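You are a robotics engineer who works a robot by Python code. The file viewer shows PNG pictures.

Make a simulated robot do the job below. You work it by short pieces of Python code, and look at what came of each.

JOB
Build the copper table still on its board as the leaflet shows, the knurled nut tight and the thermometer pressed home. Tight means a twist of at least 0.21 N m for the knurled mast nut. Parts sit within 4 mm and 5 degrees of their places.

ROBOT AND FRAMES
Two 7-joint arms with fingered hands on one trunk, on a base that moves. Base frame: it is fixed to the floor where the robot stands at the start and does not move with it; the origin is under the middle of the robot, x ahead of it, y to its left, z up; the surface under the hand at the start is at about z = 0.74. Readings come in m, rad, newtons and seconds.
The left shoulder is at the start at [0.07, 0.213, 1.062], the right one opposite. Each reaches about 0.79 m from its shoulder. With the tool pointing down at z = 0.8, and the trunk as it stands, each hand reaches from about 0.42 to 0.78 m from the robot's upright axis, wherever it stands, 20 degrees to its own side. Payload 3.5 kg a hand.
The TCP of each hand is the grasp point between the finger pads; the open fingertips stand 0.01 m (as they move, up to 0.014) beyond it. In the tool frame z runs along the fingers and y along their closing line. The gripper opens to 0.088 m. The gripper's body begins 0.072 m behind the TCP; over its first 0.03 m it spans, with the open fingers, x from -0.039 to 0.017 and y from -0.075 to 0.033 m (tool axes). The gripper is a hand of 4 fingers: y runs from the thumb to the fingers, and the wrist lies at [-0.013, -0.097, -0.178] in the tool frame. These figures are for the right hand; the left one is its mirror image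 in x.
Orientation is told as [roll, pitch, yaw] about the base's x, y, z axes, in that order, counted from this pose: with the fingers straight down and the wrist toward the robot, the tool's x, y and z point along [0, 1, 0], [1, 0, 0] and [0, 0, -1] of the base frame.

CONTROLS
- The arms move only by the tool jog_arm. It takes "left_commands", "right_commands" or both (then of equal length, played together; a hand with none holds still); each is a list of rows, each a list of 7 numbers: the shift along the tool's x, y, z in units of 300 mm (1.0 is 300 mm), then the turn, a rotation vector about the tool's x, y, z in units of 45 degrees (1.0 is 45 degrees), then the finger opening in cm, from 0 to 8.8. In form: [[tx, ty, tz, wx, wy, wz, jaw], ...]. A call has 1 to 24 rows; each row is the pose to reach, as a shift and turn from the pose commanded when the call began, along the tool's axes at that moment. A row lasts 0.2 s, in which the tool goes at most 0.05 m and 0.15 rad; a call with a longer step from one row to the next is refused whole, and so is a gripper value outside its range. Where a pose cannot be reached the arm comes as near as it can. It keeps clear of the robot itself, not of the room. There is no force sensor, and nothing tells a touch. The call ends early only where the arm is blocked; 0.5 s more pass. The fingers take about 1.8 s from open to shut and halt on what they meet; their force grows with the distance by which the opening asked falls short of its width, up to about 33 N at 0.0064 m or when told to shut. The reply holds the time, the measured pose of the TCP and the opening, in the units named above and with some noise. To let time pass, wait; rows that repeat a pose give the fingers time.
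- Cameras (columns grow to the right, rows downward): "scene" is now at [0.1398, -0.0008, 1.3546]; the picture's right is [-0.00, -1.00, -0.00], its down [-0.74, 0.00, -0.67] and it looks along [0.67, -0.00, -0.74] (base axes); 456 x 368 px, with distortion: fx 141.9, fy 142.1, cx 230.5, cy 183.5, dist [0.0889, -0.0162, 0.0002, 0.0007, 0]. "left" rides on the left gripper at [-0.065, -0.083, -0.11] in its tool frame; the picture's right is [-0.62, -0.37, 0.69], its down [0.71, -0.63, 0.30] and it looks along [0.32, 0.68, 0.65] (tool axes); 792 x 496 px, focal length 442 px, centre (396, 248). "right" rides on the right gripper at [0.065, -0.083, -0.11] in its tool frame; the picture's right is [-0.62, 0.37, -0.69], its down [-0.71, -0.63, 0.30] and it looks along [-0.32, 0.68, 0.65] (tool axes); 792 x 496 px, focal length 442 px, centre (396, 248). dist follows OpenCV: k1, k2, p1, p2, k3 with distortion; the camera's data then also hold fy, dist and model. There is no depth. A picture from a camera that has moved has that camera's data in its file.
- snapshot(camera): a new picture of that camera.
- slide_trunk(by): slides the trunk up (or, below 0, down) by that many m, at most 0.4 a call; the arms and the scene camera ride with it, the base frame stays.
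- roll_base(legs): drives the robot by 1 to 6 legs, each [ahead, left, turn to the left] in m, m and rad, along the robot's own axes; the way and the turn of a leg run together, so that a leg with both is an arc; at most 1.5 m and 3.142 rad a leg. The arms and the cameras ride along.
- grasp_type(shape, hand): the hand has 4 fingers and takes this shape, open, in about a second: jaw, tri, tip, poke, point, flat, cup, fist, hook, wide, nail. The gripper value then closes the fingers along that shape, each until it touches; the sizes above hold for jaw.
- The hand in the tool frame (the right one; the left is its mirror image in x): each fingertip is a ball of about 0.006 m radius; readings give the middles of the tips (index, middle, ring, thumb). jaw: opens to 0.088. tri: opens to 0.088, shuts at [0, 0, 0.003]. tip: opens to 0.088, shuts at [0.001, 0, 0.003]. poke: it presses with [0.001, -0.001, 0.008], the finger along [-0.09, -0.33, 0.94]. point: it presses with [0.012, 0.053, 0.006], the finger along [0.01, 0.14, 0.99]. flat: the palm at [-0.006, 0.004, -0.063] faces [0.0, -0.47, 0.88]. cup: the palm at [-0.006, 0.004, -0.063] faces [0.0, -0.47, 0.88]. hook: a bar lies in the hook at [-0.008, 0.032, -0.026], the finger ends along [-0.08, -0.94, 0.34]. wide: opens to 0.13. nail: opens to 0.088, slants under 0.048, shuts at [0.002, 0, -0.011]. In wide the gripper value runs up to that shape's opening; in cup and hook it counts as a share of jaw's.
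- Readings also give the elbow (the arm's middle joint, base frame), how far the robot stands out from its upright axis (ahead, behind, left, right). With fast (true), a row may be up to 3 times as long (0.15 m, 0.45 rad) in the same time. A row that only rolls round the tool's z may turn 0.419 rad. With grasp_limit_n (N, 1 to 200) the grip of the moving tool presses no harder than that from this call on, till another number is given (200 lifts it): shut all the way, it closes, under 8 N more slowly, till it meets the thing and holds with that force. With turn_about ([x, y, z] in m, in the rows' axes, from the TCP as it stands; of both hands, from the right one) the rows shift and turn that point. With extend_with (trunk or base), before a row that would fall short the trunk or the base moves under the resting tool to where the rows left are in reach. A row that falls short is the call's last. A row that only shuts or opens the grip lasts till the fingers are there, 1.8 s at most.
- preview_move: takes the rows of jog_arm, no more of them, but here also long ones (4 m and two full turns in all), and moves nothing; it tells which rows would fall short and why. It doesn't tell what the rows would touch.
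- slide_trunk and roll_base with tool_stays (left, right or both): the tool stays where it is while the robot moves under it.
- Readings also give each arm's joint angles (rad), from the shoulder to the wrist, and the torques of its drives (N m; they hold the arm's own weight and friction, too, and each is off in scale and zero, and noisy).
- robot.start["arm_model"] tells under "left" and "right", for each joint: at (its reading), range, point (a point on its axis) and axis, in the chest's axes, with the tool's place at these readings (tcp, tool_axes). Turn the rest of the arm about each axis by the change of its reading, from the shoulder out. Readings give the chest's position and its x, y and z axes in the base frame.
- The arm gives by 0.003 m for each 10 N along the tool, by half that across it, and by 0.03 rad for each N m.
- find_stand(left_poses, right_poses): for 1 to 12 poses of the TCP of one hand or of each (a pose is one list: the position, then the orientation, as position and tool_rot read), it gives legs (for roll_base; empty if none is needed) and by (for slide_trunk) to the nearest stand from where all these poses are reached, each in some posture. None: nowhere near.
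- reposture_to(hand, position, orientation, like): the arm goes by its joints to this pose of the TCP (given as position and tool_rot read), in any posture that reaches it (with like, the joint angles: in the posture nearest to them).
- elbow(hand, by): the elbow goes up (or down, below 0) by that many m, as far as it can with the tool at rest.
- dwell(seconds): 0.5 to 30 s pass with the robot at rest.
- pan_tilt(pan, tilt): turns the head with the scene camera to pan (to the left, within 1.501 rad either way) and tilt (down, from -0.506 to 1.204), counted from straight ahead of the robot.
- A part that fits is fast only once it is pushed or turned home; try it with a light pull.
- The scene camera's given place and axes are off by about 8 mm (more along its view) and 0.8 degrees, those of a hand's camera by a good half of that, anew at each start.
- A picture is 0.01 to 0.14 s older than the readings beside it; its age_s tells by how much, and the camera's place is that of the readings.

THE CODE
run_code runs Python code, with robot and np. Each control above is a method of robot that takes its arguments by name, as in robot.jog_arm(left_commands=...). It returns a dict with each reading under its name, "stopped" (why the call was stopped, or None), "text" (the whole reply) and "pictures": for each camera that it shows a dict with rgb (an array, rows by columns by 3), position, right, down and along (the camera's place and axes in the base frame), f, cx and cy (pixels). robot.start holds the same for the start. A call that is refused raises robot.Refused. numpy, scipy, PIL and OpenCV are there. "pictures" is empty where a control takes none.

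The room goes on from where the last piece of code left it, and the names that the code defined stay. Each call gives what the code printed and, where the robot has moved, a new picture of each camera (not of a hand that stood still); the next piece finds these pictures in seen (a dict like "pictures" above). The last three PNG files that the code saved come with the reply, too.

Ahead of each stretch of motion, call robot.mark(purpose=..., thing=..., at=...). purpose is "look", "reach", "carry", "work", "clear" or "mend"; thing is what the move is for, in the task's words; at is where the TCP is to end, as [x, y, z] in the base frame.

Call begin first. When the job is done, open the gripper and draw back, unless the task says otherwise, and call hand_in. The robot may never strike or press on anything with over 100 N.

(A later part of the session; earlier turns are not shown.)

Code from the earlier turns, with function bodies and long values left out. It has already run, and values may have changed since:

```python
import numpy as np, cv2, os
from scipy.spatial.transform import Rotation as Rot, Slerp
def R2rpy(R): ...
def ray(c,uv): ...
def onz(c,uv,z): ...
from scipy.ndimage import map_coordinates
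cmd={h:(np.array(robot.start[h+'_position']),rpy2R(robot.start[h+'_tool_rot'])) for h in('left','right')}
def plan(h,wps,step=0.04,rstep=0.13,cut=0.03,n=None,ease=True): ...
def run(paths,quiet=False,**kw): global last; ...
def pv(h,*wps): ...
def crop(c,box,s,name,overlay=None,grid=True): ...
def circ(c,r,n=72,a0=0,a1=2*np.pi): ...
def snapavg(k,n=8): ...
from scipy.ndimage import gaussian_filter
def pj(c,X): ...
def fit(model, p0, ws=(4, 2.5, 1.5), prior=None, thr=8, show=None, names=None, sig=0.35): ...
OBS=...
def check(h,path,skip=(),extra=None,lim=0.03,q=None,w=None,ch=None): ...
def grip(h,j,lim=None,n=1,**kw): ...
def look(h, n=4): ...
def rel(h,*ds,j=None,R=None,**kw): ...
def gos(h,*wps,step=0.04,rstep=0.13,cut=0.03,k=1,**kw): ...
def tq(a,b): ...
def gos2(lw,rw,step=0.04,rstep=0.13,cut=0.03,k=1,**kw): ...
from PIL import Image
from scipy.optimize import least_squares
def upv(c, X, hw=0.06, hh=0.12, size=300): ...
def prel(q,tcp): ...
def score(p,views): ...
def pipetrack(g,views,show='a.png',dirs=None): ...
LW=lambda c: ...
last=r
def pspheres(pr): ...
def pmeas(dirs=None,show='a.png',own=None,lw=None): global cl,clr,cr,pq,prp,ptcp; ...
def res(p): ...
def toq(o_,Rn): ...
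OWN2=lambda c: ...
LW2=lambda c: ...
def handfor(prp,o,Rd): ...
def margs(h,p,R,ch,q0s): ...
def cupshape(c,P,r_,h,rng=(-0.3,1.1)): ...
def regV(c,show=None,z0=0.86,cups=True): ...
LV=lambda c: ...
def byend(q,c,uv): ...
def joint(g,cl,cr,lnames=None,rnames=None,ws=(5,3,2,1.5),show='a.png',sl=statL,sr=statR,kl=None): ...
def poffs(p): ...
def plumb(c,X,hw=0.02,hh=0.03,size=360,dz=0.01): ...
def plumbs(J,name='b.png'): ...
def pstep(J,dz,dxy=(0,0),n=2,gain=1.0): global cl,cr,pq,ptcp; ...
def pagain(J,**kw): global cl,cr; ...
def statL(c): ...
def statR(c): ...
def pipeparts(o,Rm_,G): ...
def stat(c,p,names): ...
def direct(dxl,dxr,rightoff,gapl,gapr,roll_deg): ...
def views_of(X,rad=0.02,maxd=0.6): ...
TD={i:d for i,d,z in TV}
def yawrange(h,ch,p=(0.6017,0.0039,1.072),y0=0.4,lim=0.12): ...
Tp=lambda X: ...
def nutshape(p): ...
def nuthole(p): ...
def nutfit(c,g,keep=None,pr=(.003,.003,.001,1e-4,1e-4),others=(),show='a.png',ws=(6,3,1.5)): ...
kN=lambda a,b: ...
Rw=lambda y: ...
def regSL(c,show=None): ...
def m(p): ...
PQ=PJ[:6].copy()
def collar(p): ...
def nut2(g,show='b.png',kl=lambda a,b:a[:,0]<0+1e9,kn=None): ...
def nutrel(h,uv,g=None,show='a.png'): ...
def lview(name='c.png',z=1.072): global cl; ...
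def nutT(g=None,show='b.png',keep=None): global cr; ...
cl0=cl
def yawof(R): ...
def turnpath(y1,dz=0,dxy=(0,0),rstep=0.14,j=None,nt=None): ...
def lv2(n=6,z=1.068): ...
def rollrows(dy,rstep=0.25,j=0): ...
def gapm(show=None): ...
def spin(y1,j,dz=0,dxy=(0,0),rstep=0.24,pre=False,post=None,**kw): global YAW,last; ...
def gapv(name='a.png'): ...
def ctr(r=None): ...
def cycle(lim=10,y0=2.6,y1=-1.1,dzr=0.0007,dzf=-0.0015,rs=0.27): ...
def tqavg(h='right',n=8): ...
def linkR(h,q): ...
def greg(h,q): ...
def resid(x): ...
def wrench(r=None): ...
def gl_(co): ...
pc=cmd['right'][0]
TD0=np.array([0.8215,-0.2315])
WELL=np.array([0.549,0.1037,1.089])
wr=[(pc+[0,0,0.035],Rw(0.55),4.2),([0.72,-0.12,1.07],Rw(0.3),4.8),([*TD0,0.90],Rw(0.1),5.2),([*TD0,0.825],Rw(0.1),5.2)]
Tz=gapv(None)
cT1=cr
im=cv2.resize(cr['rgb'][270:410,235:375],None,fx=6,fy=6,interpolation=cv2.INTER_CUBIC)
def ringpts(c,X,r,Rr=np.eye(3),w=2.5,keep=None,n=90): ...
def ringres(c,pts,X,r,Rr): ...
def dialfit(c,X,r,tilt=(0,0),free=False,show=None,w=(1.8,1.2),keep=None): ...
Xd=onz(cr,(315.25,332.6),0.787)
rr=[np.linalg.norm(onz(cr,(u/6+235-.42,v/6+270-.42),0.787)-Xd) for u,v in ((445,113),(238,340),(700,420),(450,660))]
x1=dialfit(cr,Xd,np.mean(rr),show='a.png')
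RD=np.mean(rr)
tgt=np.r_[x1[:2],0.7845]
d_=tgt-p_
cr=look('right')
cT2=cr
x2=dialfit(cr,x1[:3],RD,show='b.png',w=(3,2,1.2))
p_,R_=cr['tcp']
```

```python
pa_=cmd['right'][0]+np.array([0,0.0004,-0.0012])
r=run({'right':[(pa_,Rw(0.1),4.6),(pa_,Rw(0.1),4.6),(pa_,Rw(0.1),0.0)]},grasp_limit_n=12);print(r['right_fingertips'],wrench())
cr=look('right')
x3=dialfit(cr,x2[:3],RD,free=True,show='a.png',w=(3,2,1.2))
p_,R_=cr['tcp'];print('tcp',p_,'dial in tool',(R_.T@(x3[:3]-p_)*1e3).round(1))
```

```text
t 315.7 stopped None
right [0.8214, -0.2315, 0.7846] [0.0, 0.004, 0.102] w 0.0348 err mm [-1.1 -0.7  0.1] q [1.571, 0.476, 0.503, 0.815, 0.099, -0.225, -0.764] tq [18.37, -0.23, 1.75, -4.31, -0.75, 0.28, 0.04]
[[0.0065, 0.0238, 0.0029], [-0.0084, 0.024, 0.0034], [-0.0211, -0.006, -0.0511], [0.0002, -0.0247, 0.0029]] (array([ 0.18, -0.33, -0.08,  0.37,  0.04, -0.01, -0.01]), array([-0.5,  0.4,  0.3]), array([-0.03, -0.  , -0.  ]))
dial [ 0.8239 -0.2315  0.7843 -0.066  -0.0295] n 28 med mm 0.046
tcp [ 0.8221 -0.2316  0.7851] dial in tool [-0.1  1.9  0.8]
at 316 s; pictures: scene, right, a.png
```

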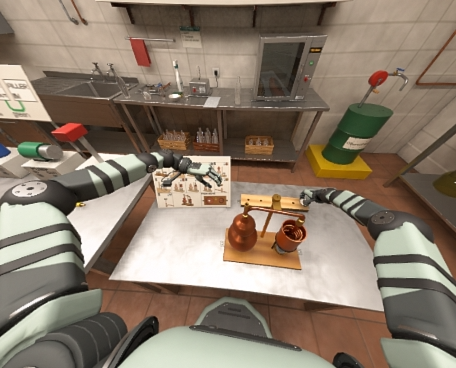

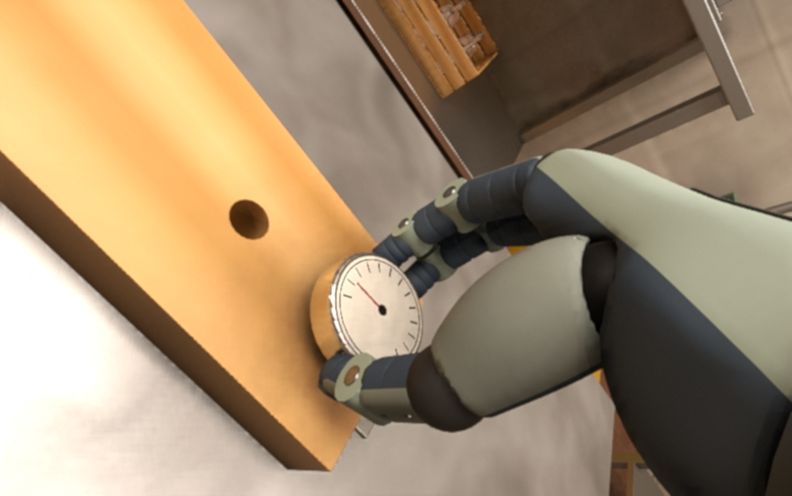

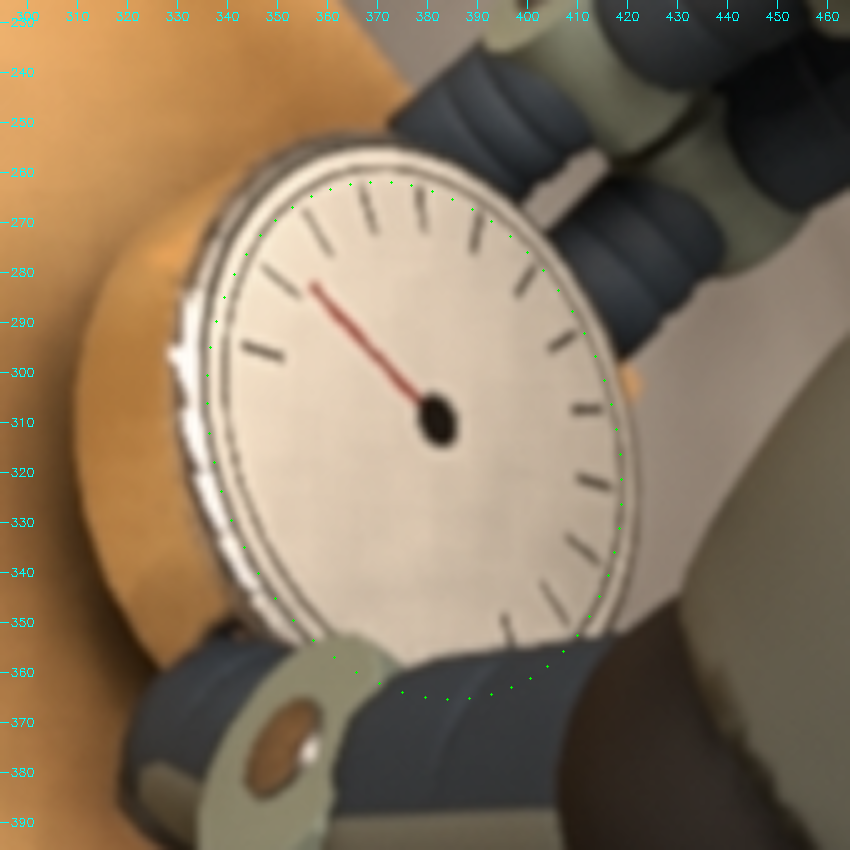

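```python
def dot(c,uv,w=12):
    g=gaussian_filter(c['rgb'].astype(float).mean(2),1.5);u0,v0=int(uv[0]),int(uv[1]);s=g[v0-w:v0+w+1,u0-w:u0+w+1];i=np.unravel_index(s.argmin(),s.shape);u0+=i[1]-w;v0+=i[0]-w
    g=c['rgb'][v0-7:v0+8,u0-7:u0+8,0].astype(float);m=np.clip(np.median(g)*0.7-g,0,None);yy,xx=np.mgrid[-7:8,-7:8];return np.array([u0+(m*xx).sum()/m.sum(),v0+(m*yy).sum()/m.sum()])
def dialT(show='a.png',uv=(382,310),c=None,free=True):
    global cr
    if c is None: cr=c=look('right')
    p_,R_=c['tcp'];u=dot(c,uv);X=onz(c,u,p_[2]+0.0025)
    kp=lambda q:q[1]<345+(q[0]>400)*3
    x=dialfit(c,X,RD,free=False,w=(2,1.5),keep=kp)
    if free: x=dialfit(c,x[:3],RD,free=True,show=show,w=(1.5,1.2),keep=kp)
    print('dot',u.round(1),'tcp',p_.round(4),'dial in tool',(R_.T@(x[:3]-p_)*1e3).round(1),'axis in tool',(R_.T@-tq(x[3],x[4])[:,2]).round(3));return x
x3=dialT(c=cr,show=None)
robot.mark(purpose='carry',thing='thermometer',at=[0.549,0.1037,1.11])
r=rel('right',*[(0,0,z) for z in (0.003,0.008,0.016,0.025,0.035,0.047,0.056,0.06)]);print(wrench())
x4=dialT()
cl=look('left');Image.fromarray(upv(cl,[0.8215,-0.2315,0.82],0.05,0.06,600)).save('b.png')
```

```text
dial [ 0.8229 -0.2305  0.7868 -0.      0.    ] n 49 med mm 0.107
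dial [ 0.8231 -0.2305  0.7866 -0.0214  0.0232] n 61 med mm 0.025
dot [382.  309.6] tcp [ 0.8221 -0.2316  0.7851] dial in tool [ 1.   1.1 -1.5] axis in tool [-0.019 -0.02   1.   ]
t 317.6 stopped None
right [0.8202, -0.2312, 0.8424] [0.0, 0.006, 0.102] w 0.0343 err mm [-2.3 -0.4 -2.1] q [1.775, 0.524, 0.463, 1.005, 0.171, -0.215, -0.766] tq [17.79, -1.69, 2.23, -4.52, -0.72, 0.19, 0.08]
(array([-0.21, -0.52, -0.16,  0.12,  0.07, -0.1 ,  0.03]), array([-0.1,  0.4, -0.4]), array([-0.02,  0.02, -0.04]))
dial [ 0.8198 -0.2298  0.8457 -0.      0.    ] n 41 med mm 0.098
dial [ 0.8208 -0.2302  0.8446 -0.032   0.0221] n 64 med mm 0.02
dot [381.7 309.5] tcp [ 0.8198 -0.2314  0.8433] dial in tool [ 1.1  1.2 -1.3] axis in tool [-0.03  -0.02   0.999]
at 318 s; pictures: scene, right, a.png, b.png
```

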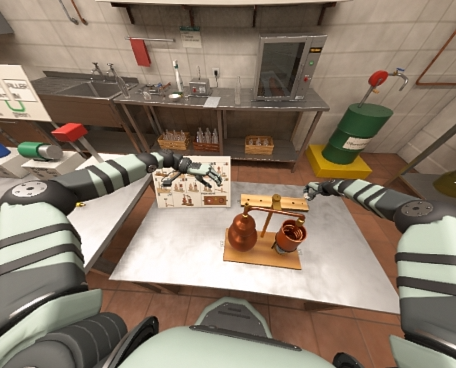

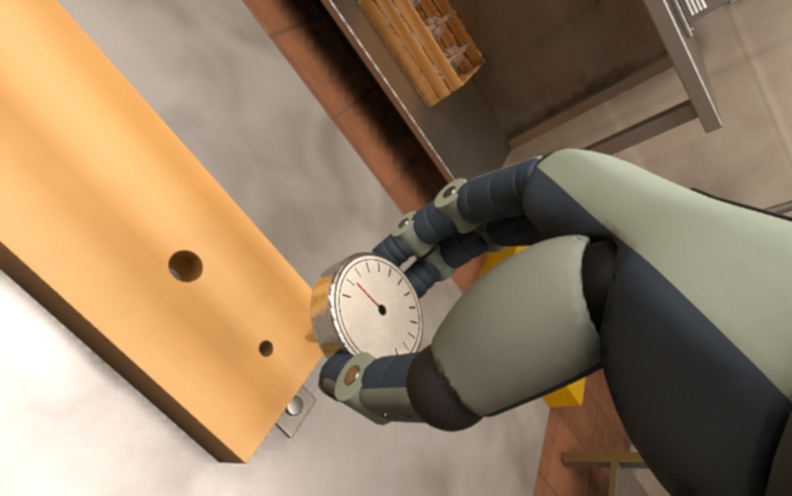

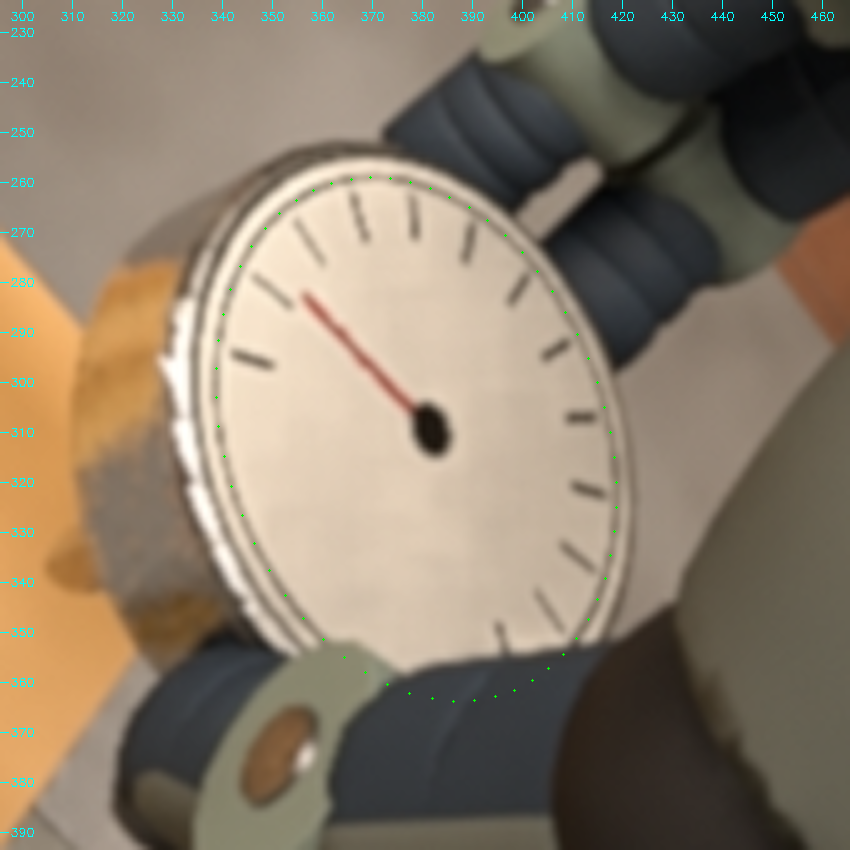

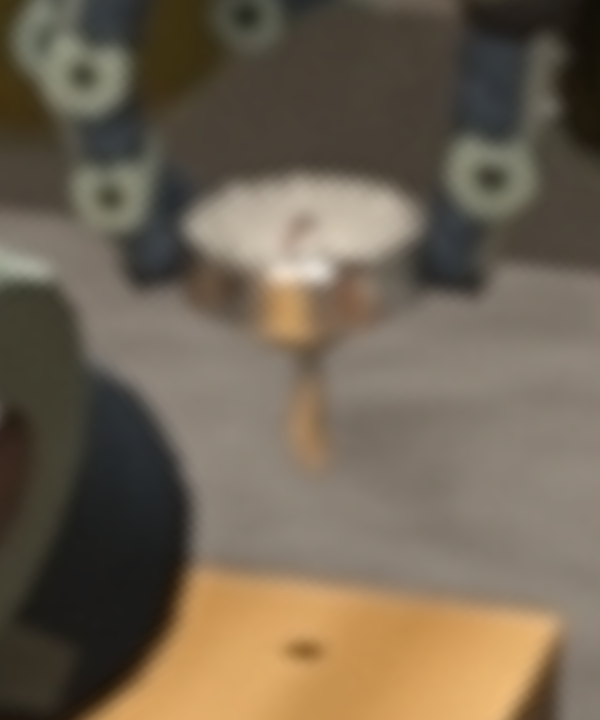

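```python
for c_,x_ in ((cT1,x1),(cT2,x2)):
    dialfit(c_,x_[:3],RD,free=True,w=(1.5,1.2))
p_,R_=cr['tcp'];dT=R_.T@(x4[:3]-p_);aT=R_.T@-tq(x4[3],x4[4])[:,2]
for L_ in (0.040,0.042,0.044,0.046): print(L_,pj(cr,np.array([p_+R_@(dT+aT*L_)])).round(1),pj(cl,np.array([p_+R_@(dT+aT*L_)])).round(1))
print(PQ)
def Rth(yaw=0.1):
    R=Rw(yaw);a=R@aT;v=np.cross(a,[0,0,-1.]);return Rot.from_rotvec(v).as_matrix()@R
RT=Rth();print(R2rpy(RT))
LT=0.044
def tcp_for(tip): return np.array(tip)-RT@(dT+aT*LT)
pw=tcp_for(WELL+[0,0,0.014]);print(pw)
wr=[([0.80,-0.205,1.0],None),([0.70,-0.06,1.16],RT),(pw+[0.02,-0.02,0.012],RT),(pw,RT)]
ex=np.array([[*(dT+aT*s),rr_] for s,rr_ in ((0.006,0.021),(0.02,0.004),(0.03,0.004),(0.042,0.004))])
pth=plan('right',wr);check('right',pth,extra=ex,lim=0.07,w=0.04)
r=pv('right',*wr,(pw-[0,0,0.045],RT))
```

```text
dial [ 0.8218 -0.2321  0.7858  0.0001  0.0006] n 83 med mm 0.006
dial [ 0.8218 -0.2315  0.7856 -0.0001  0.0025] n 77 med mm 0.007
0.04 [[313.8 334.9]] [[466.5 343.5]]
0.042 [[310.9 336. ]] [[467.5 344.2]]
0.044 [[308.1 337. ]] [[468.5 344.9]]
0.046 [[305.3 338.1]] [[469.5 345.6]]
[ 0.5487  0.1036  1.0212  0.0067 -0.003   0.0518]
[ 0.0302 -0.0201  0.0997]
[0.5479 0.1025 1.1456]
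rows 17 ik err 0.0 limit margin 0.2 q end [ 2.77  0.22  1.19  2.11  1.   -0.3   0.26] [('well', 12, 'held', 16), ('pipe0', 29, 'held', 16), ('thermo', 32, 'held', 0), ('pipe1', 33, 'held', 16), ('pipe2', 38, 'held', 15), ('pipe3', 42, 'held', 15), ('nut', 43, 'held', 13), ('pipe4', 48, 'held', 15), ('stud', 49, 'held', 13), ('pipe5', 52, 'held', 14), ('rack', 53, 'held', 0), ('pipe6', 56, 'held', 14), ('tab', 57, 'held', 13), ('pipe7', 60, 'held', 14), ('mast', 63, 'held', 13), ('pipe8', 65, 'held', 14)]
every row is in reach
right fingertips at the last pose, as now bent (base frame): [[0.571, 0.112, 1.096], [0.571, 0.096, 1.097], [0.545, 0.079, 1.154], [0.524, 0.1, 1.096]]
at 318 s; pictures: scene
```

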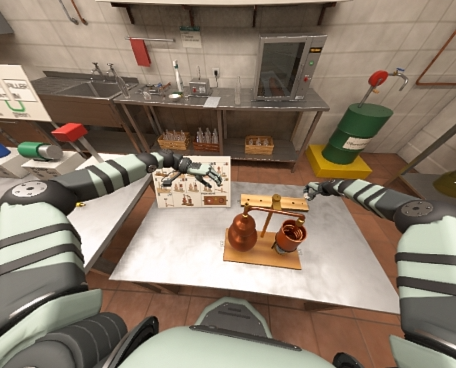

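```python
LT=0.0455;OBS.pop('thermo')
pw=tcp_for(WELL+[0,0,0.014])
wr=[([0.80,-0.205,1.0],None),([0.70,-0.06,1.16],RT),(pw+[0.02,-0.02,0.012],RT),(pw,RT)]
r=gos2([(cmd['left'][0]+[-0.04,0,0.035],)],wr,k=2);print(wrench())
x5=dialT(show=None)
cl=look('left')
Image.fromarray(upv(cl,WELL+[0,0,0.02],0.04,0.05,700)).save('a.png')
crop(cr,(230,270,380,400),6,'b.png')
```

```text
t 322.6 stopped None
left [0.6254, 0.2378, 1.0735] [0.004, -0.599, -1.652] w 0.0333 err mm [ 0.4  2.8 -1.5] q [1.97, 0.99, 1.08, 1.662, 0.131, -1.016, -1.728] tq [11.67, -3.26, 6.88, -1.06, -0.93, -0.15, 0.0]
right [0.5462, 0.1024, 1.1458] [0.025, -0.016, 0.099] w 0.0343 err mm [-1.7 -0.1 -1.3] q [2.733, 0.232, 1.243, 2.101, 1.065, -0.295, 0.25] tq [8.29, 2.98, 2.3, -5.09, 0.12, 0.42, 0.07]
(array([-0.19,  0.28,  0.2 ,  0.26, -0.04, -0.06,  0.02]), array([-0.6, -0.1, -0. ]), array([ 0.02, -0.  , -0.01]))
dial [ 0.5481  0.1041  1.1478 -0.      0.    ] n 68 med mm 0.041
dial [ 0.5482  0.1041  1.1478 -0.006   0.0041] n 65 med mm 0.016
dot [381.4 308.4] tcp [0.5472 0.1026 1.1463] dial in tool [ 1.4  1.2 -1.5] axis in tool [-0.031 -0.021  0.999]
at 323 s; pictures: scene, right, left, a.png, b.png
```

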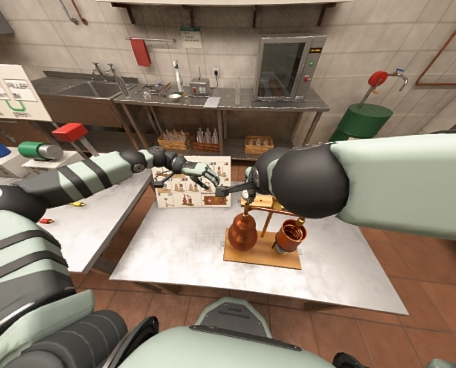

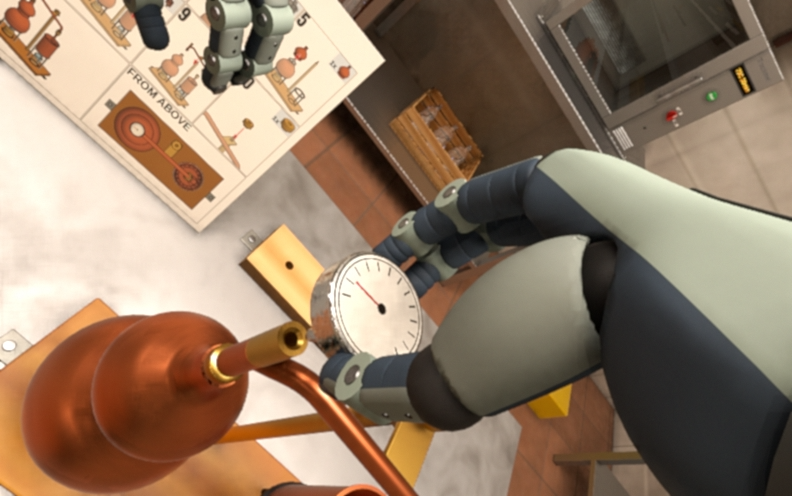

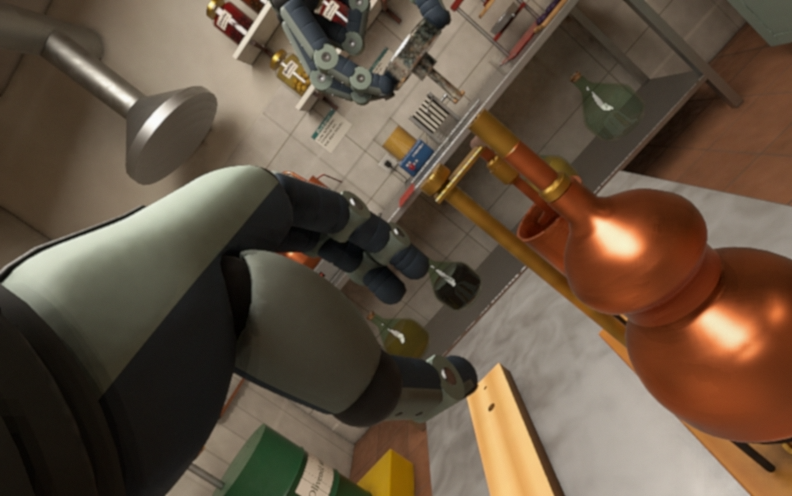

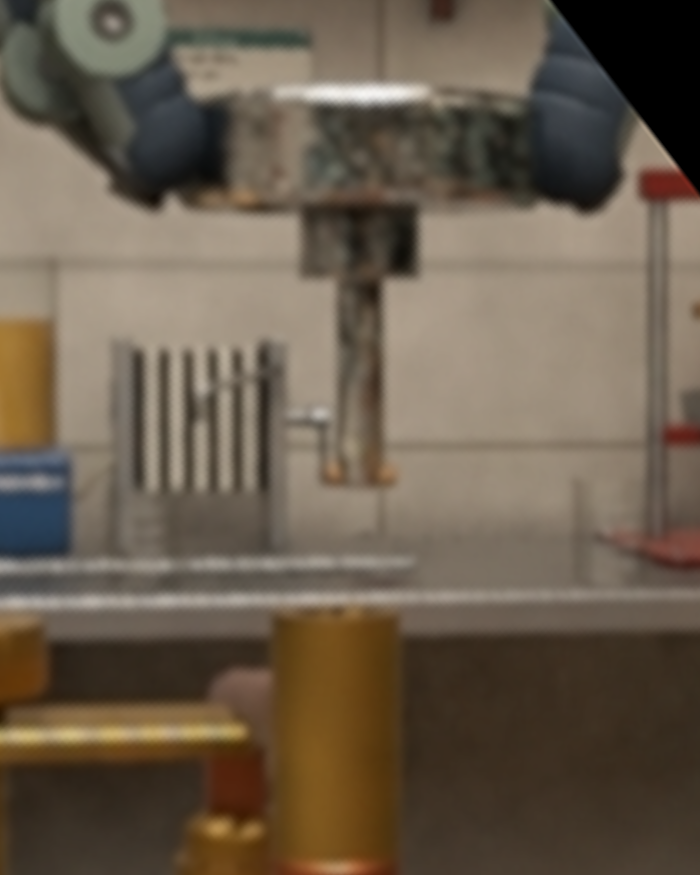

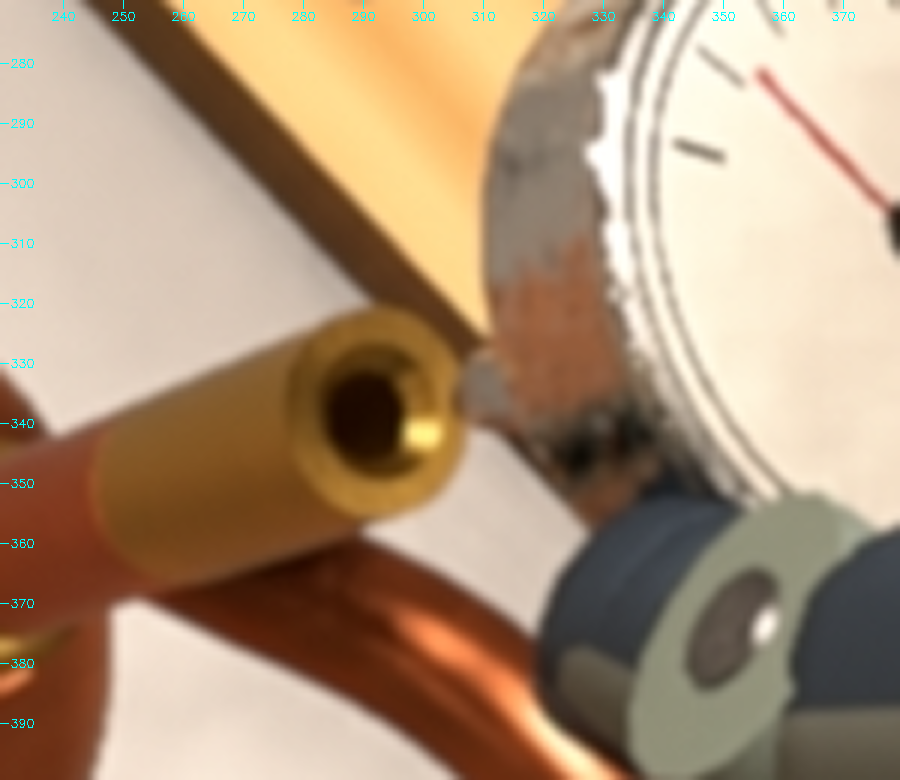

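```python
def wellR(c,z,uv,show=None):
    X=onz(c,uv,z)
    w=fit(lambda q:[(c,circ([q[0],q[1],z],q[2],60),lambda a,b:(b@[-0.93,0.37]<0.3)&(a[:,0]<306)&~((np.abs(a[:,1]-335)<8)&(a[:,0]>300)))],np.r_[X[:2],0.0075],ws=(3,2,1.5),prior=[.002,.002,.0005],thr=5,show=show)
    return w
ax=-tq(x5[3],x5[4])[:,2];tip=x5[:3]+ax*0.045;print('tip',tip,pj(cr,np.array([tip])))
for dz in (0.013,0.0145,0.016):
    z=tip[2]-dz;X=onz(cr,(292.3,338.2),z);w=wellR(cr,z,(292.3,338.2),'b.png');print(dz,(X-tip)*1e3,(w[:2]-tip[:2])*1e3)
d=WELL+[0,0,0.02]-cl['position'];d/=np.linalg.norm(d);rl=np.cross(d,[0,0,1.]);rl/=np.linalg.norm(rl);print('left right-dir',rl,d)
U=upv(cl,WELL+[0,0,0.02],0.04,0.05,700).astype(float)
def edges(U,y0,y1,x0,x1,ch=None):
    g=(U[y0:y1,x0:x1].mean(0));gr=np.linalg.norm(np.gradient(gaussian_filter(g,(1.5,0)),axis=0),axis=1);n=len(gr)//2;return x0+gr[:n].argmax(),x0+n+gr[n:].argmax()
for nm,a in (('collar',(225,255,280,440)),('stem',(300,360,320,400)),('well hi',(645,670,255,420)),('well lo',(780,850,262,420))):
    e=edges(U,*a);print(nm,e,np.mean(e),(e[1]-e[0])/8.75)
```

```text
tip [0.5481 0.1039 1.1028] [[306.4221 336.9636]]
fit [0.5512 0.1041 0.0074] sd mm [0.1  0.08 0.06] med [(16, 0.1)]
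0.013 [  2.7012   0.3432 -13.    ] [3.1285 0.2139]
fit [0.5521 0.1036 0.0075] sd mm [0.1  0.08 0.06] med [(16, 0.1)]
0.0145 [  3.5898  -0.099  -14.5   ] [ 4.0259 -0.2321]
fit [0.553  0.1032 0.0075] sd mm [0.11 0.08 0.06] med [(16, 0.1)]
0.016 [  4.4785  -0.5412 -16.    ] [ 4.9197 -0.6759]
left right-dir [-0.9964  0.0849  0.    ] [-0.0848 -0.9956 -0.0387]
collar (np.int64(301), np.int64(417)) 359.0 13.257142857142858
stem (np.int64(337), np.int64(382)) 359.5 5.142857142857143
well hi (np.int64(268), np.int64(402)) 335.0 15.314285714285715
well lo (np.int64(270), np.int64(396)) 333.0 14.4
at 323 s; pictures: b.png
```

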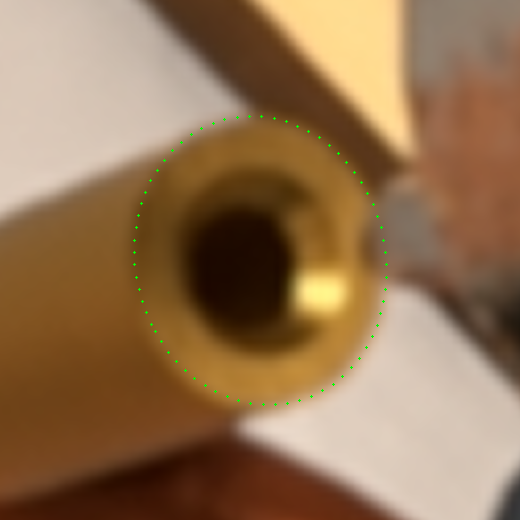

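```python
r=rel('right',(0.0015,0.0002,-0.004),(0.0025,0.0003,-0.008),(0.0027,0.0003,-0.0105),(0.0027,0.0003,-0.011));print(wrench())
x6=dialT(show=None)
cl1=cl
def lv3(name='a.png',zc=0.02):
    c=dict(cl1);c['rgb']=snapavg('left',6)['rgb'];U=upv(c,WELL+[0,0,zc],0.04,0.05,700)
    if name: Image.fromarray(U).save(name)
    return U.astype(float)
U=lv3()
crop(cr,(250,290,350,380),8,'b.png')
for nm,a in (('collar',(320,350,260,420)),('stem',(400,440,300,380)),('well hi',(645,670,255,420)),('well lo',(780,850,262,420))):
    e=edges(U,*a);print(nm,e,np.mean(e),(e[1]-e[0])/8.75)
```

```text
t 323.9 stopped None
right [0.5494, 0.1029, 1.135] [0.025, -0.016, 0.099] w 0.0348 err mm [-1.2  0.1 -1.1] q [2.712, 0.223, 1.229, 2.114, 1.054, -0.262, 0.262] tq [8.43, 2.29, 2.24, -5.34, 0.14, 0.44, 0.04]
(array([-0.3 , -0.48,  0.06, -0.06, -0.03, -0.04, -0.01]), array([ 0.3,  0.5, -0.8]), array([-0.03,  0.  ,  0.  ]))
dial [0.5517 0.1045 1.1366 0.     0.    ] n 65 med mm 0.042
dial [0.5511 0.1047 1.1372 0.01   0.0032] n 65 med mm 0.009
dot [381.6 307.7] tcp [0.5497 0.103  1.1357] dial in tool [ 1.5  1.6 -1.4] axis in tool [-0.017 -0.017  1.   ]
collar (np.int64(276), np.int64(391)) 333.5 13.142857142857142
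stem (np.int64(311), np.int64(356)) 333.5 5.142857142857143
well hi (np.int64(272), np.int64(407)) 339.5 15.428571428571429
well lo (np.int64(273), np.int64(400)) 336.5 14.514285714285714
at 324 s; pictures: scene, right, a.png, b.png
```

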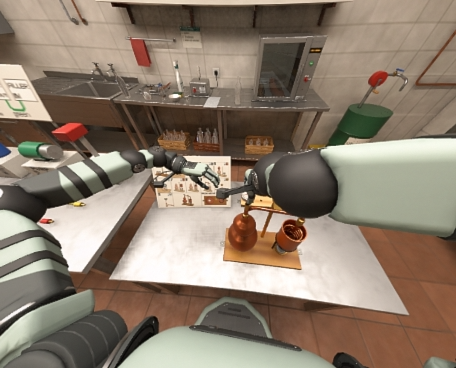

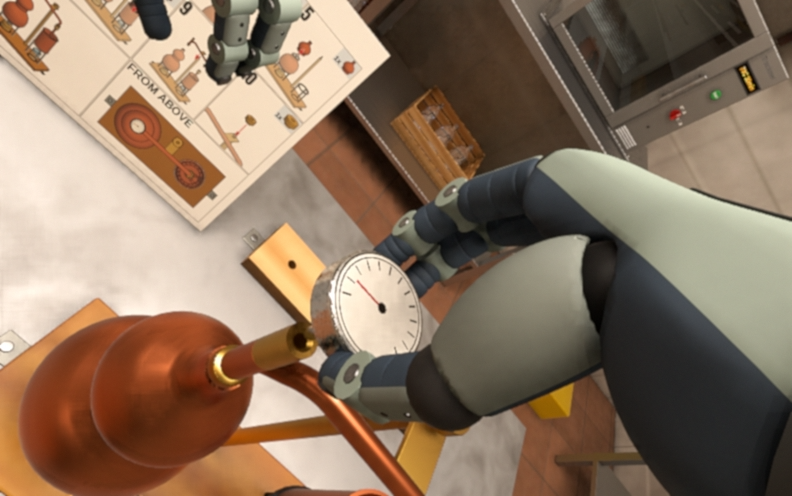

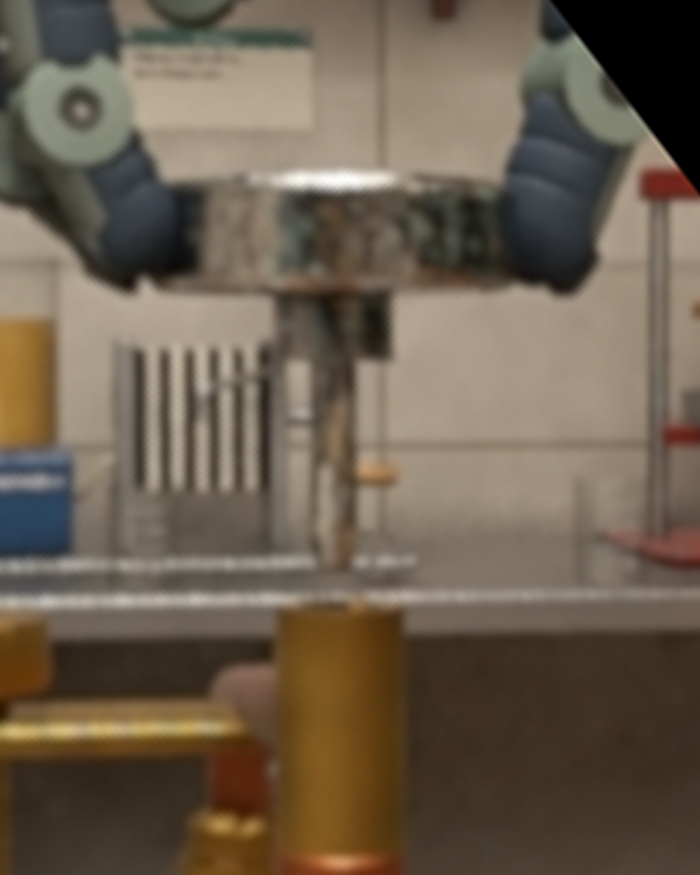

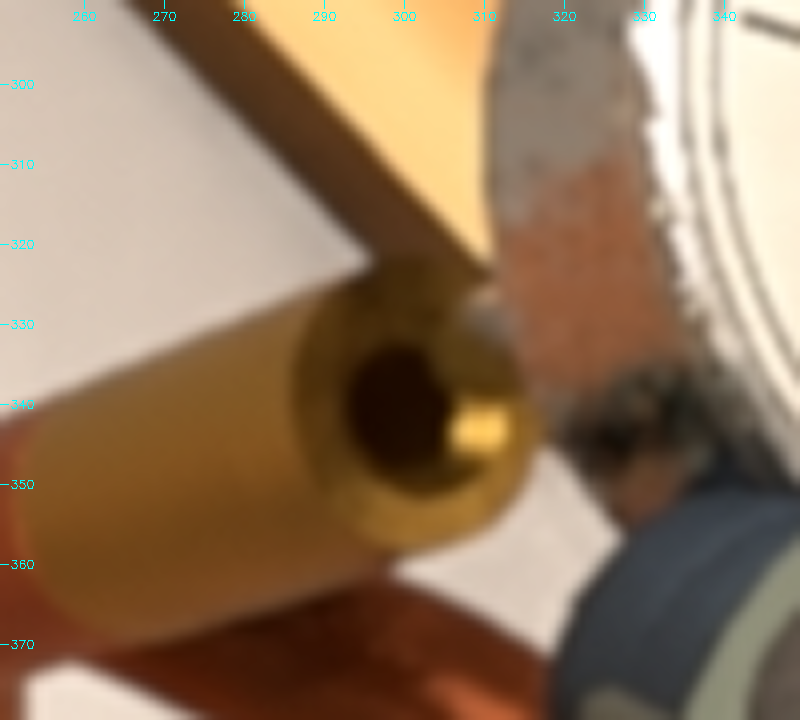

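```python
for k_ in range(2):
    x6=dialT(show=None)
    ax=-tq(x6[3],x6[4])[:,2];tip=x6[:3]+ax*0.045;print('tip',tip,pj(cr,np.array([tip])))
    for dz in (0.002,0.003,0.0042):
        z=tip[2]-dz;X=onz(cr,(301.5,340.2),z);print(dz,((X-tip)*1e3).round(2))
X=onz(cr,(301.5,340.2),tip[2]-0.003)
stem=np.vstack([circ([0,0,-s],0.0025,12)@tq(x6[3],x6[4]).T+x6[:3] for s in (0.045,)])
im=crop(cr,(275,310,335,370),14,None,[circ(X,0.0075,40),(circ(X,0.0047,30),(0,255,255)),(stem,(255,0,0))])
Image.fromarray((255*(im/255.)**0.6).astype(np.uint8)).save('b.png')
```

```text
dial [0.5517 0.1045 1.1366 0.     0.    ] n 64 med mm 0.043
dial [0.551  0.1047 1.1372 0.0106 0.0034] n 63 med mm 0.009
dot [381.6 307.7] tcp [0.5497 0.103  1.1357] dial in tool [ 1.6  1.5 -1.5] axis in tool [-0.016 -0.017  1.   ]
tip [0.5509 0.1052 1.0922] [[305.641  334.8383]]
0.002 [-1.77 -0.7  -2.  ]
0.003 [-1.17 -1.02 -3.  ]
0.0042 [-0.44 -1.4  -4.2 ]
dial [0.5517 0.1045 1.1366 0.     0.    ] n 65 med mm 0.042
dial [0.551  0.1047 1.1372 0.0106 0.0032] n 64 med mm 0.009
dot [381.6 307.7] tcp [0.5497 0.103  1.1357] dial in tool [ 1.6  1.5 -1.5] axis in tool [-0.016 -0.017  1.   ]
tip [0.5509 0.1052 1.0922] [[305.6439 334.8212]]
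0.002 [-1.78 -0.71 -2.  ]
0.003 [-1.17 -1.02 -3.  ]
0.0042 [-0.45 -1.4  -4.2 ]
at 324 s; pictures: b.png
```

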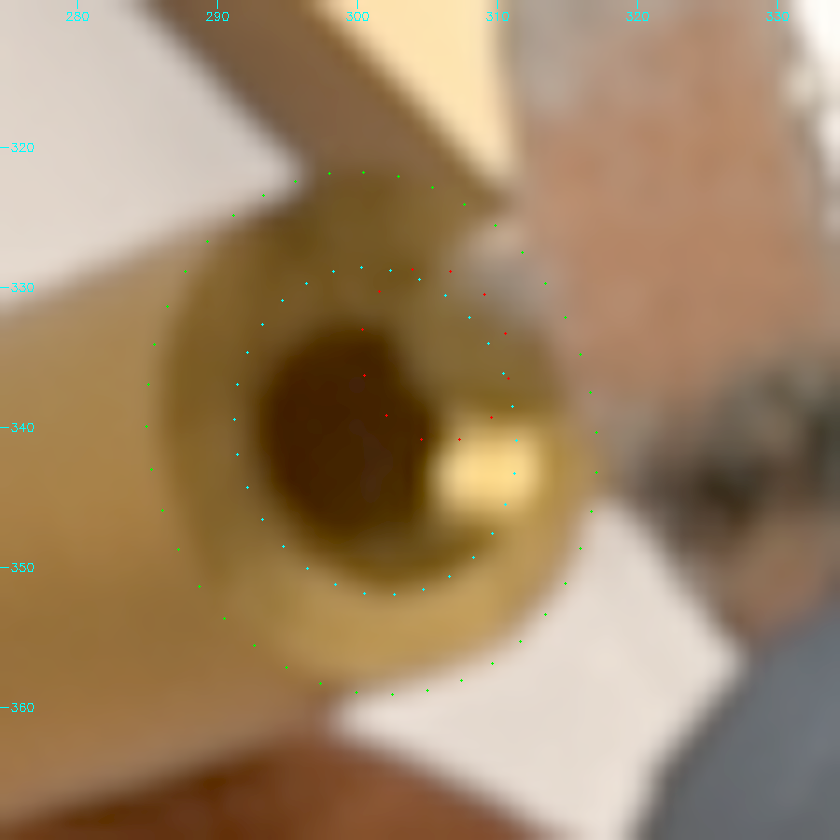

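```python
r=rel('right',(-0.0008,-0.0014,-0.001),(-0.0008,-0.0015,-0.003),(-0.0008,-0.0015,-0.006),(-0.0008,-0.0015,-0.009),(-0.0008,-0.0015,-0.011));print(wrench())
x7=dialT(show=None)
U=lv3()
crop(cr,(250,290,350,380),8,'b.png')
```

```text
t 325.2 stopped None
right [0.5503, 0.1022, 1.1249] [0.027, -0.016, 0.098] w 0.0347 err mm [ 0.5  0.9 -0.2] q [2.698, 0.22, 1.223, 2.142, 1.045, -0.23, 0.288] tq [8.51, 2.09, 2.28, -4.49, 0.04, 0.28, 0.07]
(array([-0.31, -0.68,  0.07,  0.66, -0.15, -0.2 ,  0.02]), array([-1. ,  0.4, -1.4]), array([-0.01, -0.03, -0.04]))
dial [ 0.5508  0.1035  1.1269  0.     -0.    ] n 64 med mm 0.021
dial [ 0.5508  0.1035  1.127   0.0024 -0.0015] n 64 med mm 0.004
dot [381.6 307.5] tcp [0.5496 0.1017 1.1252] dial in tool [ 1.7  1.4 -1.7] axis in tool [-0.025 -0.013  1.   ]
at 325 s; pictures: scene, right, a.png, b.png
```

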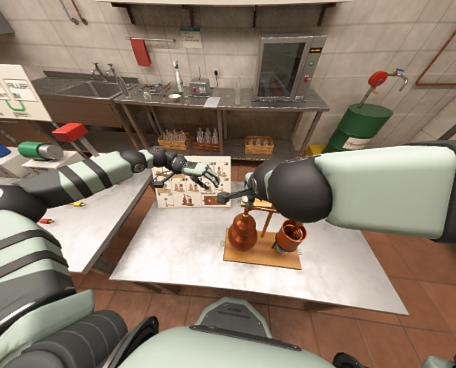

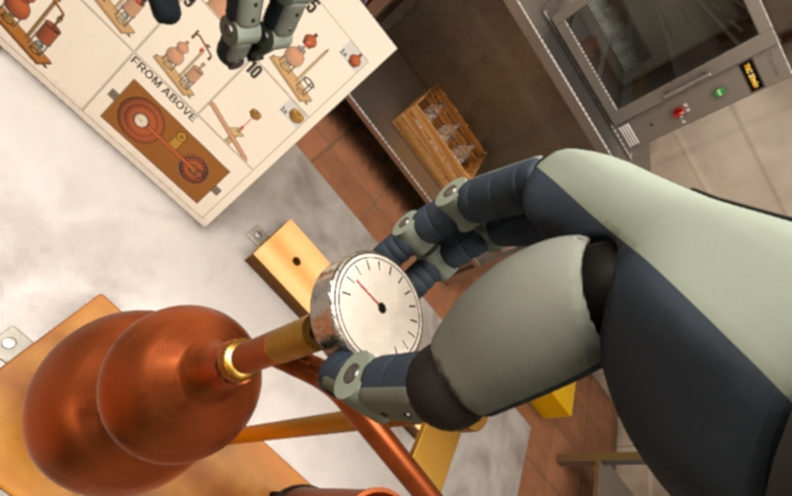

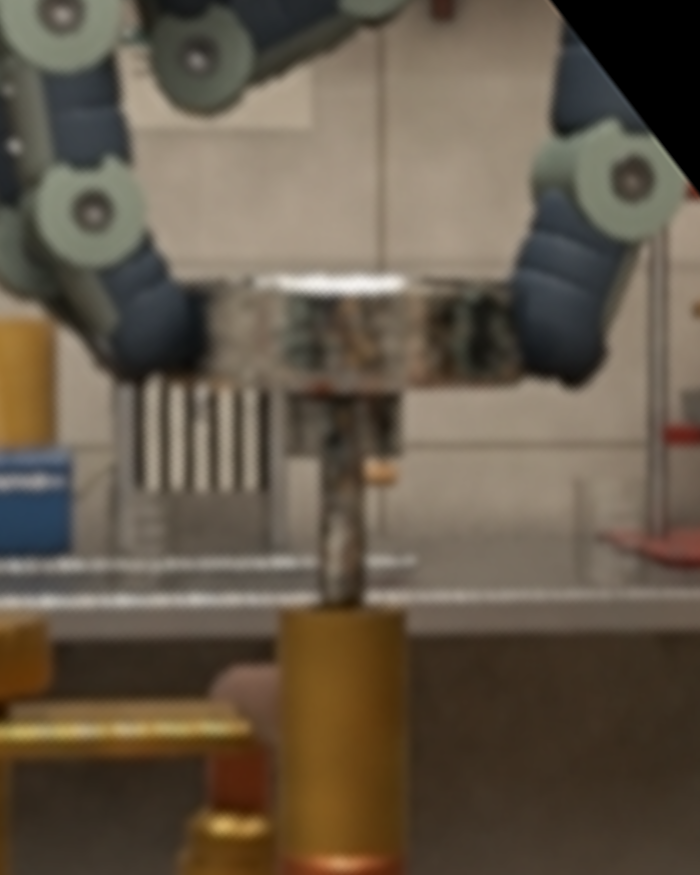

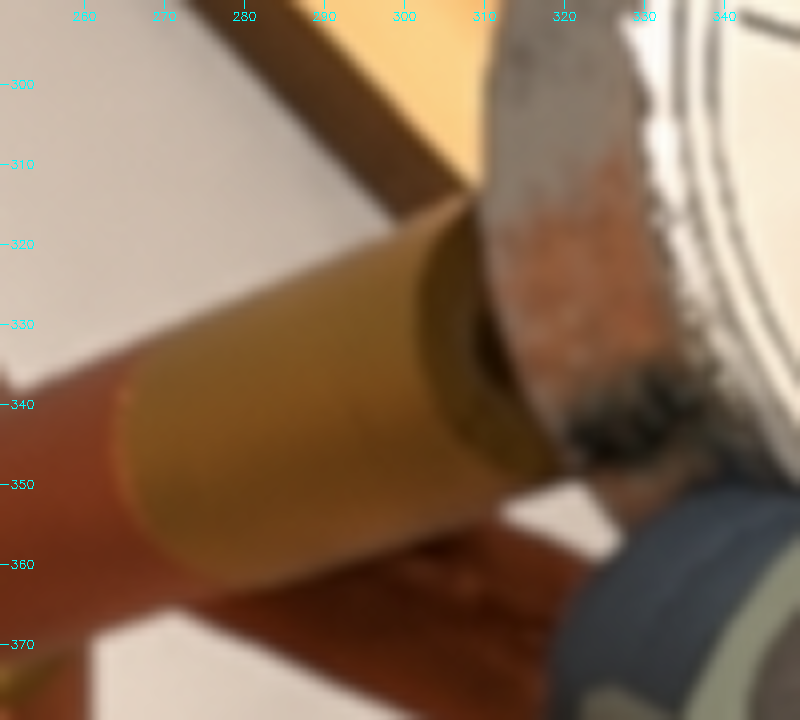

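```python
robot.mark(purpose='work',thing='thermometer',at=[0.550,0.102,1.107])
r=rel('right',*[(0,0,-z) for z in (0.002,0.005,0.008,0.011,0.013)],grasp_limit_n=20);print(wrench(),r['right_fingertips'])
x7=dialT(show=None)
U=lv3()
```

```text
t 326.5 stopped None
right [0.5493, 0.1014, 1.1136] [0.028, -0.019, 0.099] w 0.0319 err mm [-0.5  0.1  1.5] q [2.679, 0.211, 1.211, 2.164, 1.035, -0.192, 0.311] tq [6.09, 1.26, 1.13, -3.14, -0.19, -0.35, -0.04]
(array([-2.86, -1.57, -1.2 ,  1.82, -0.39, -0.85, -0.09]), array([ 0.2,  0.5, -8.3]), array([-0.01,  0.03,  0.04])) [[0.0084, 0.0228, 0.0026], [-0.0069, 0.0227, 0.0031], [-0.0213, -0.0025, -0.0556], [0.0, -0.0238, 0.0015]]
dial [ 0.5503  0.1033  1.116   0.     -0.    ] n 66 med mm 0.041
dial [ 0.5502  0.1033  1.116   0.0059 -0.0052] n 65 med mm 0.008
dot [382.5 307.5] tcp [0.5492 0.1015 1.1137] dial in tool [ 1.7  1.2 -2.3] axis in tool [-0.022 -0.013  1.   ]
at 327 s; pictures: scene, right, a.png
```

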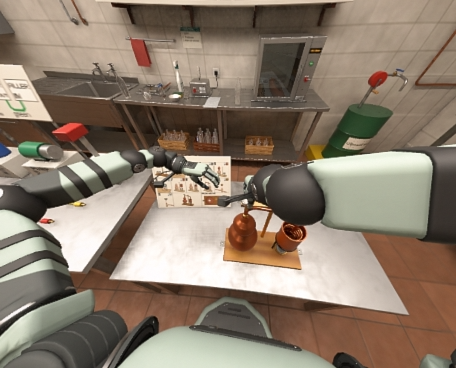

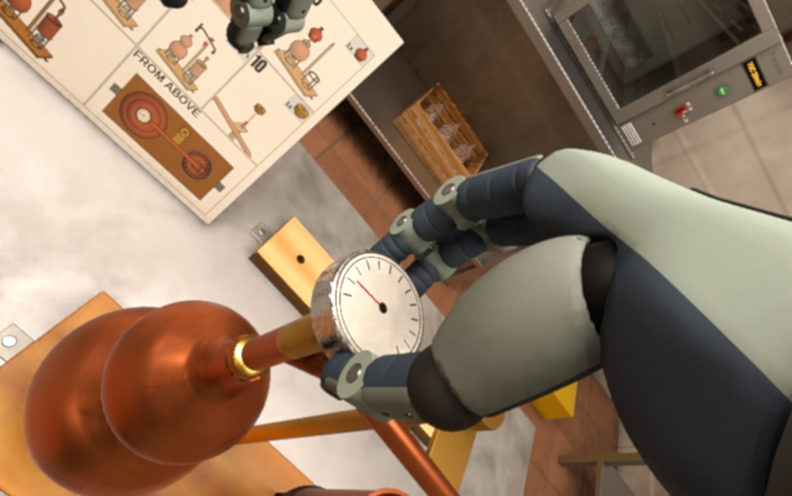

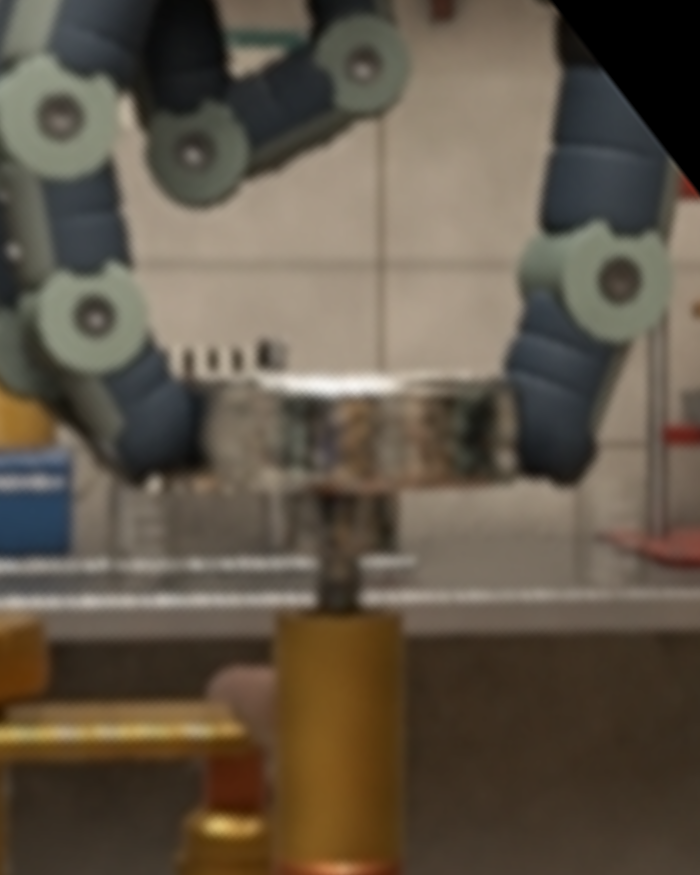

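```python
r=rel('right',*[(0,0,-z) for z in (0.001,0.0025,0.004,0.0055,0.006)],grasp_limit_n=28);print(wrench(),r['right_fingertips'])
x7=dialT(show=None)
U=lv3()
```

```text
t 327.6 stopped None
right [0.5487, 0.1013, 1.1084] [0.028, -0.02, 0.098] w 0.0292 err mm [-1.1 -0.   2.3] q [2.669, 0.206, 1.204, 2.175, 1.031, -0.175, 0.319] tq [6.45, 1.94, 0.96, -3.07, 0.13, 0.0, 0.03]
(array([-2.59, -0.88, -1.4 ,  1.83, -0.08, -0.49, -0.02]), array([ 1.3, -0.1, -7.6]), array([ 0.03, -0.  , -0.02])) [[0.0071, 0.0243, 0.0026], [-0.0075, 0.0235, 0.0025], [-0.0213, -0.0025, -0.0556], [0.0003, -0.0229, 0.0022]]
dial [ 0.5516  0.1036  1.1097  0.     -0.    ] n 66 med mm 0.039
dial [0.5511 0.1038 1.1102 0.0098 0.0009] n 64 med mm 0.019
dot [382.9 306. ] tcp [0.5494 0.1018 1.1079] dial in tool [ 1.8  1.8 -2.2] axis in tool [-0.018 -0.019  1.   ]
at 328 s; pictures: scene, right, a.png
```

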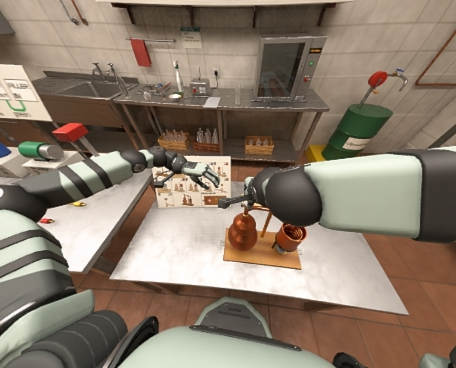

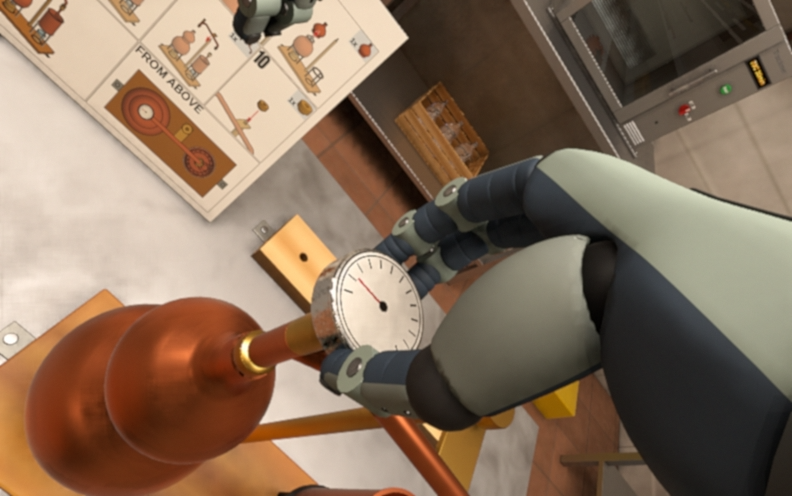

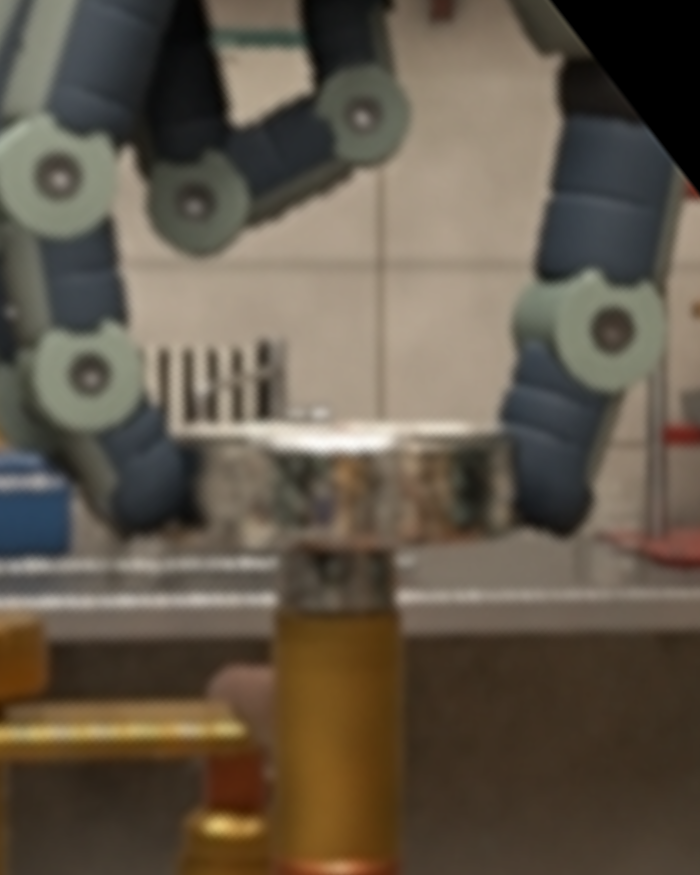

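```python
U0=U
r=rel('right',*[(0,0,-z) for z in (0.001,0.0025,0.004,0.004)]);print(wrench(),r['right_fingertips'])
x8=dialT(show=None)
U=lv3(None)
Image.fromarray(np.hstack([U0[380:760,120:560],U[380:760,120:560]]).astype(np.uint8)).resize((1320,570)).save('a.png')
```

```text
t 328.5 stopped None
right [0.5489, 0.101, 1.1061] [0.03, -0.022, 0.098] w 0.0293 err mm [-0.9 -0.3  4. ] q [2.667, 0.206, 1.203, 2.178, 1.03, -0.164, 0.325] tq [5.14, 1.26, 0.29, -1.76, -0.01, -0.54, -0.02]
(array([-3.9 , -1.58, -2.12,  3.05, -0.22, -1.05, -0.07]), array([  0.6,  -0.5, -11.6]), array([ 0.03,  0.  , -0.02])) [[0.0071, 0.0243, 0.0026], [-0.0075, 0.0235, 0.0025], [-0.0213, -0.0025, -0.0556], [0.0003, -0.0229, 0.0022]]
dial [ 0.5513  0.1032  1.1089  0.     -0.    ] n 67 med mm 0.032
dial [ 0.5511  0.1033  1.1091  0.005  -0.0001] n 67 med mm 0.006
dot [383.4 305.4] tcp [0.5496 0.1012 1.1064] dial in tool [ 2.   1.8 -2.6] axis in tool [-0.025 -0.021  0.999]
at 329 s; pictures: scene, a.png
```

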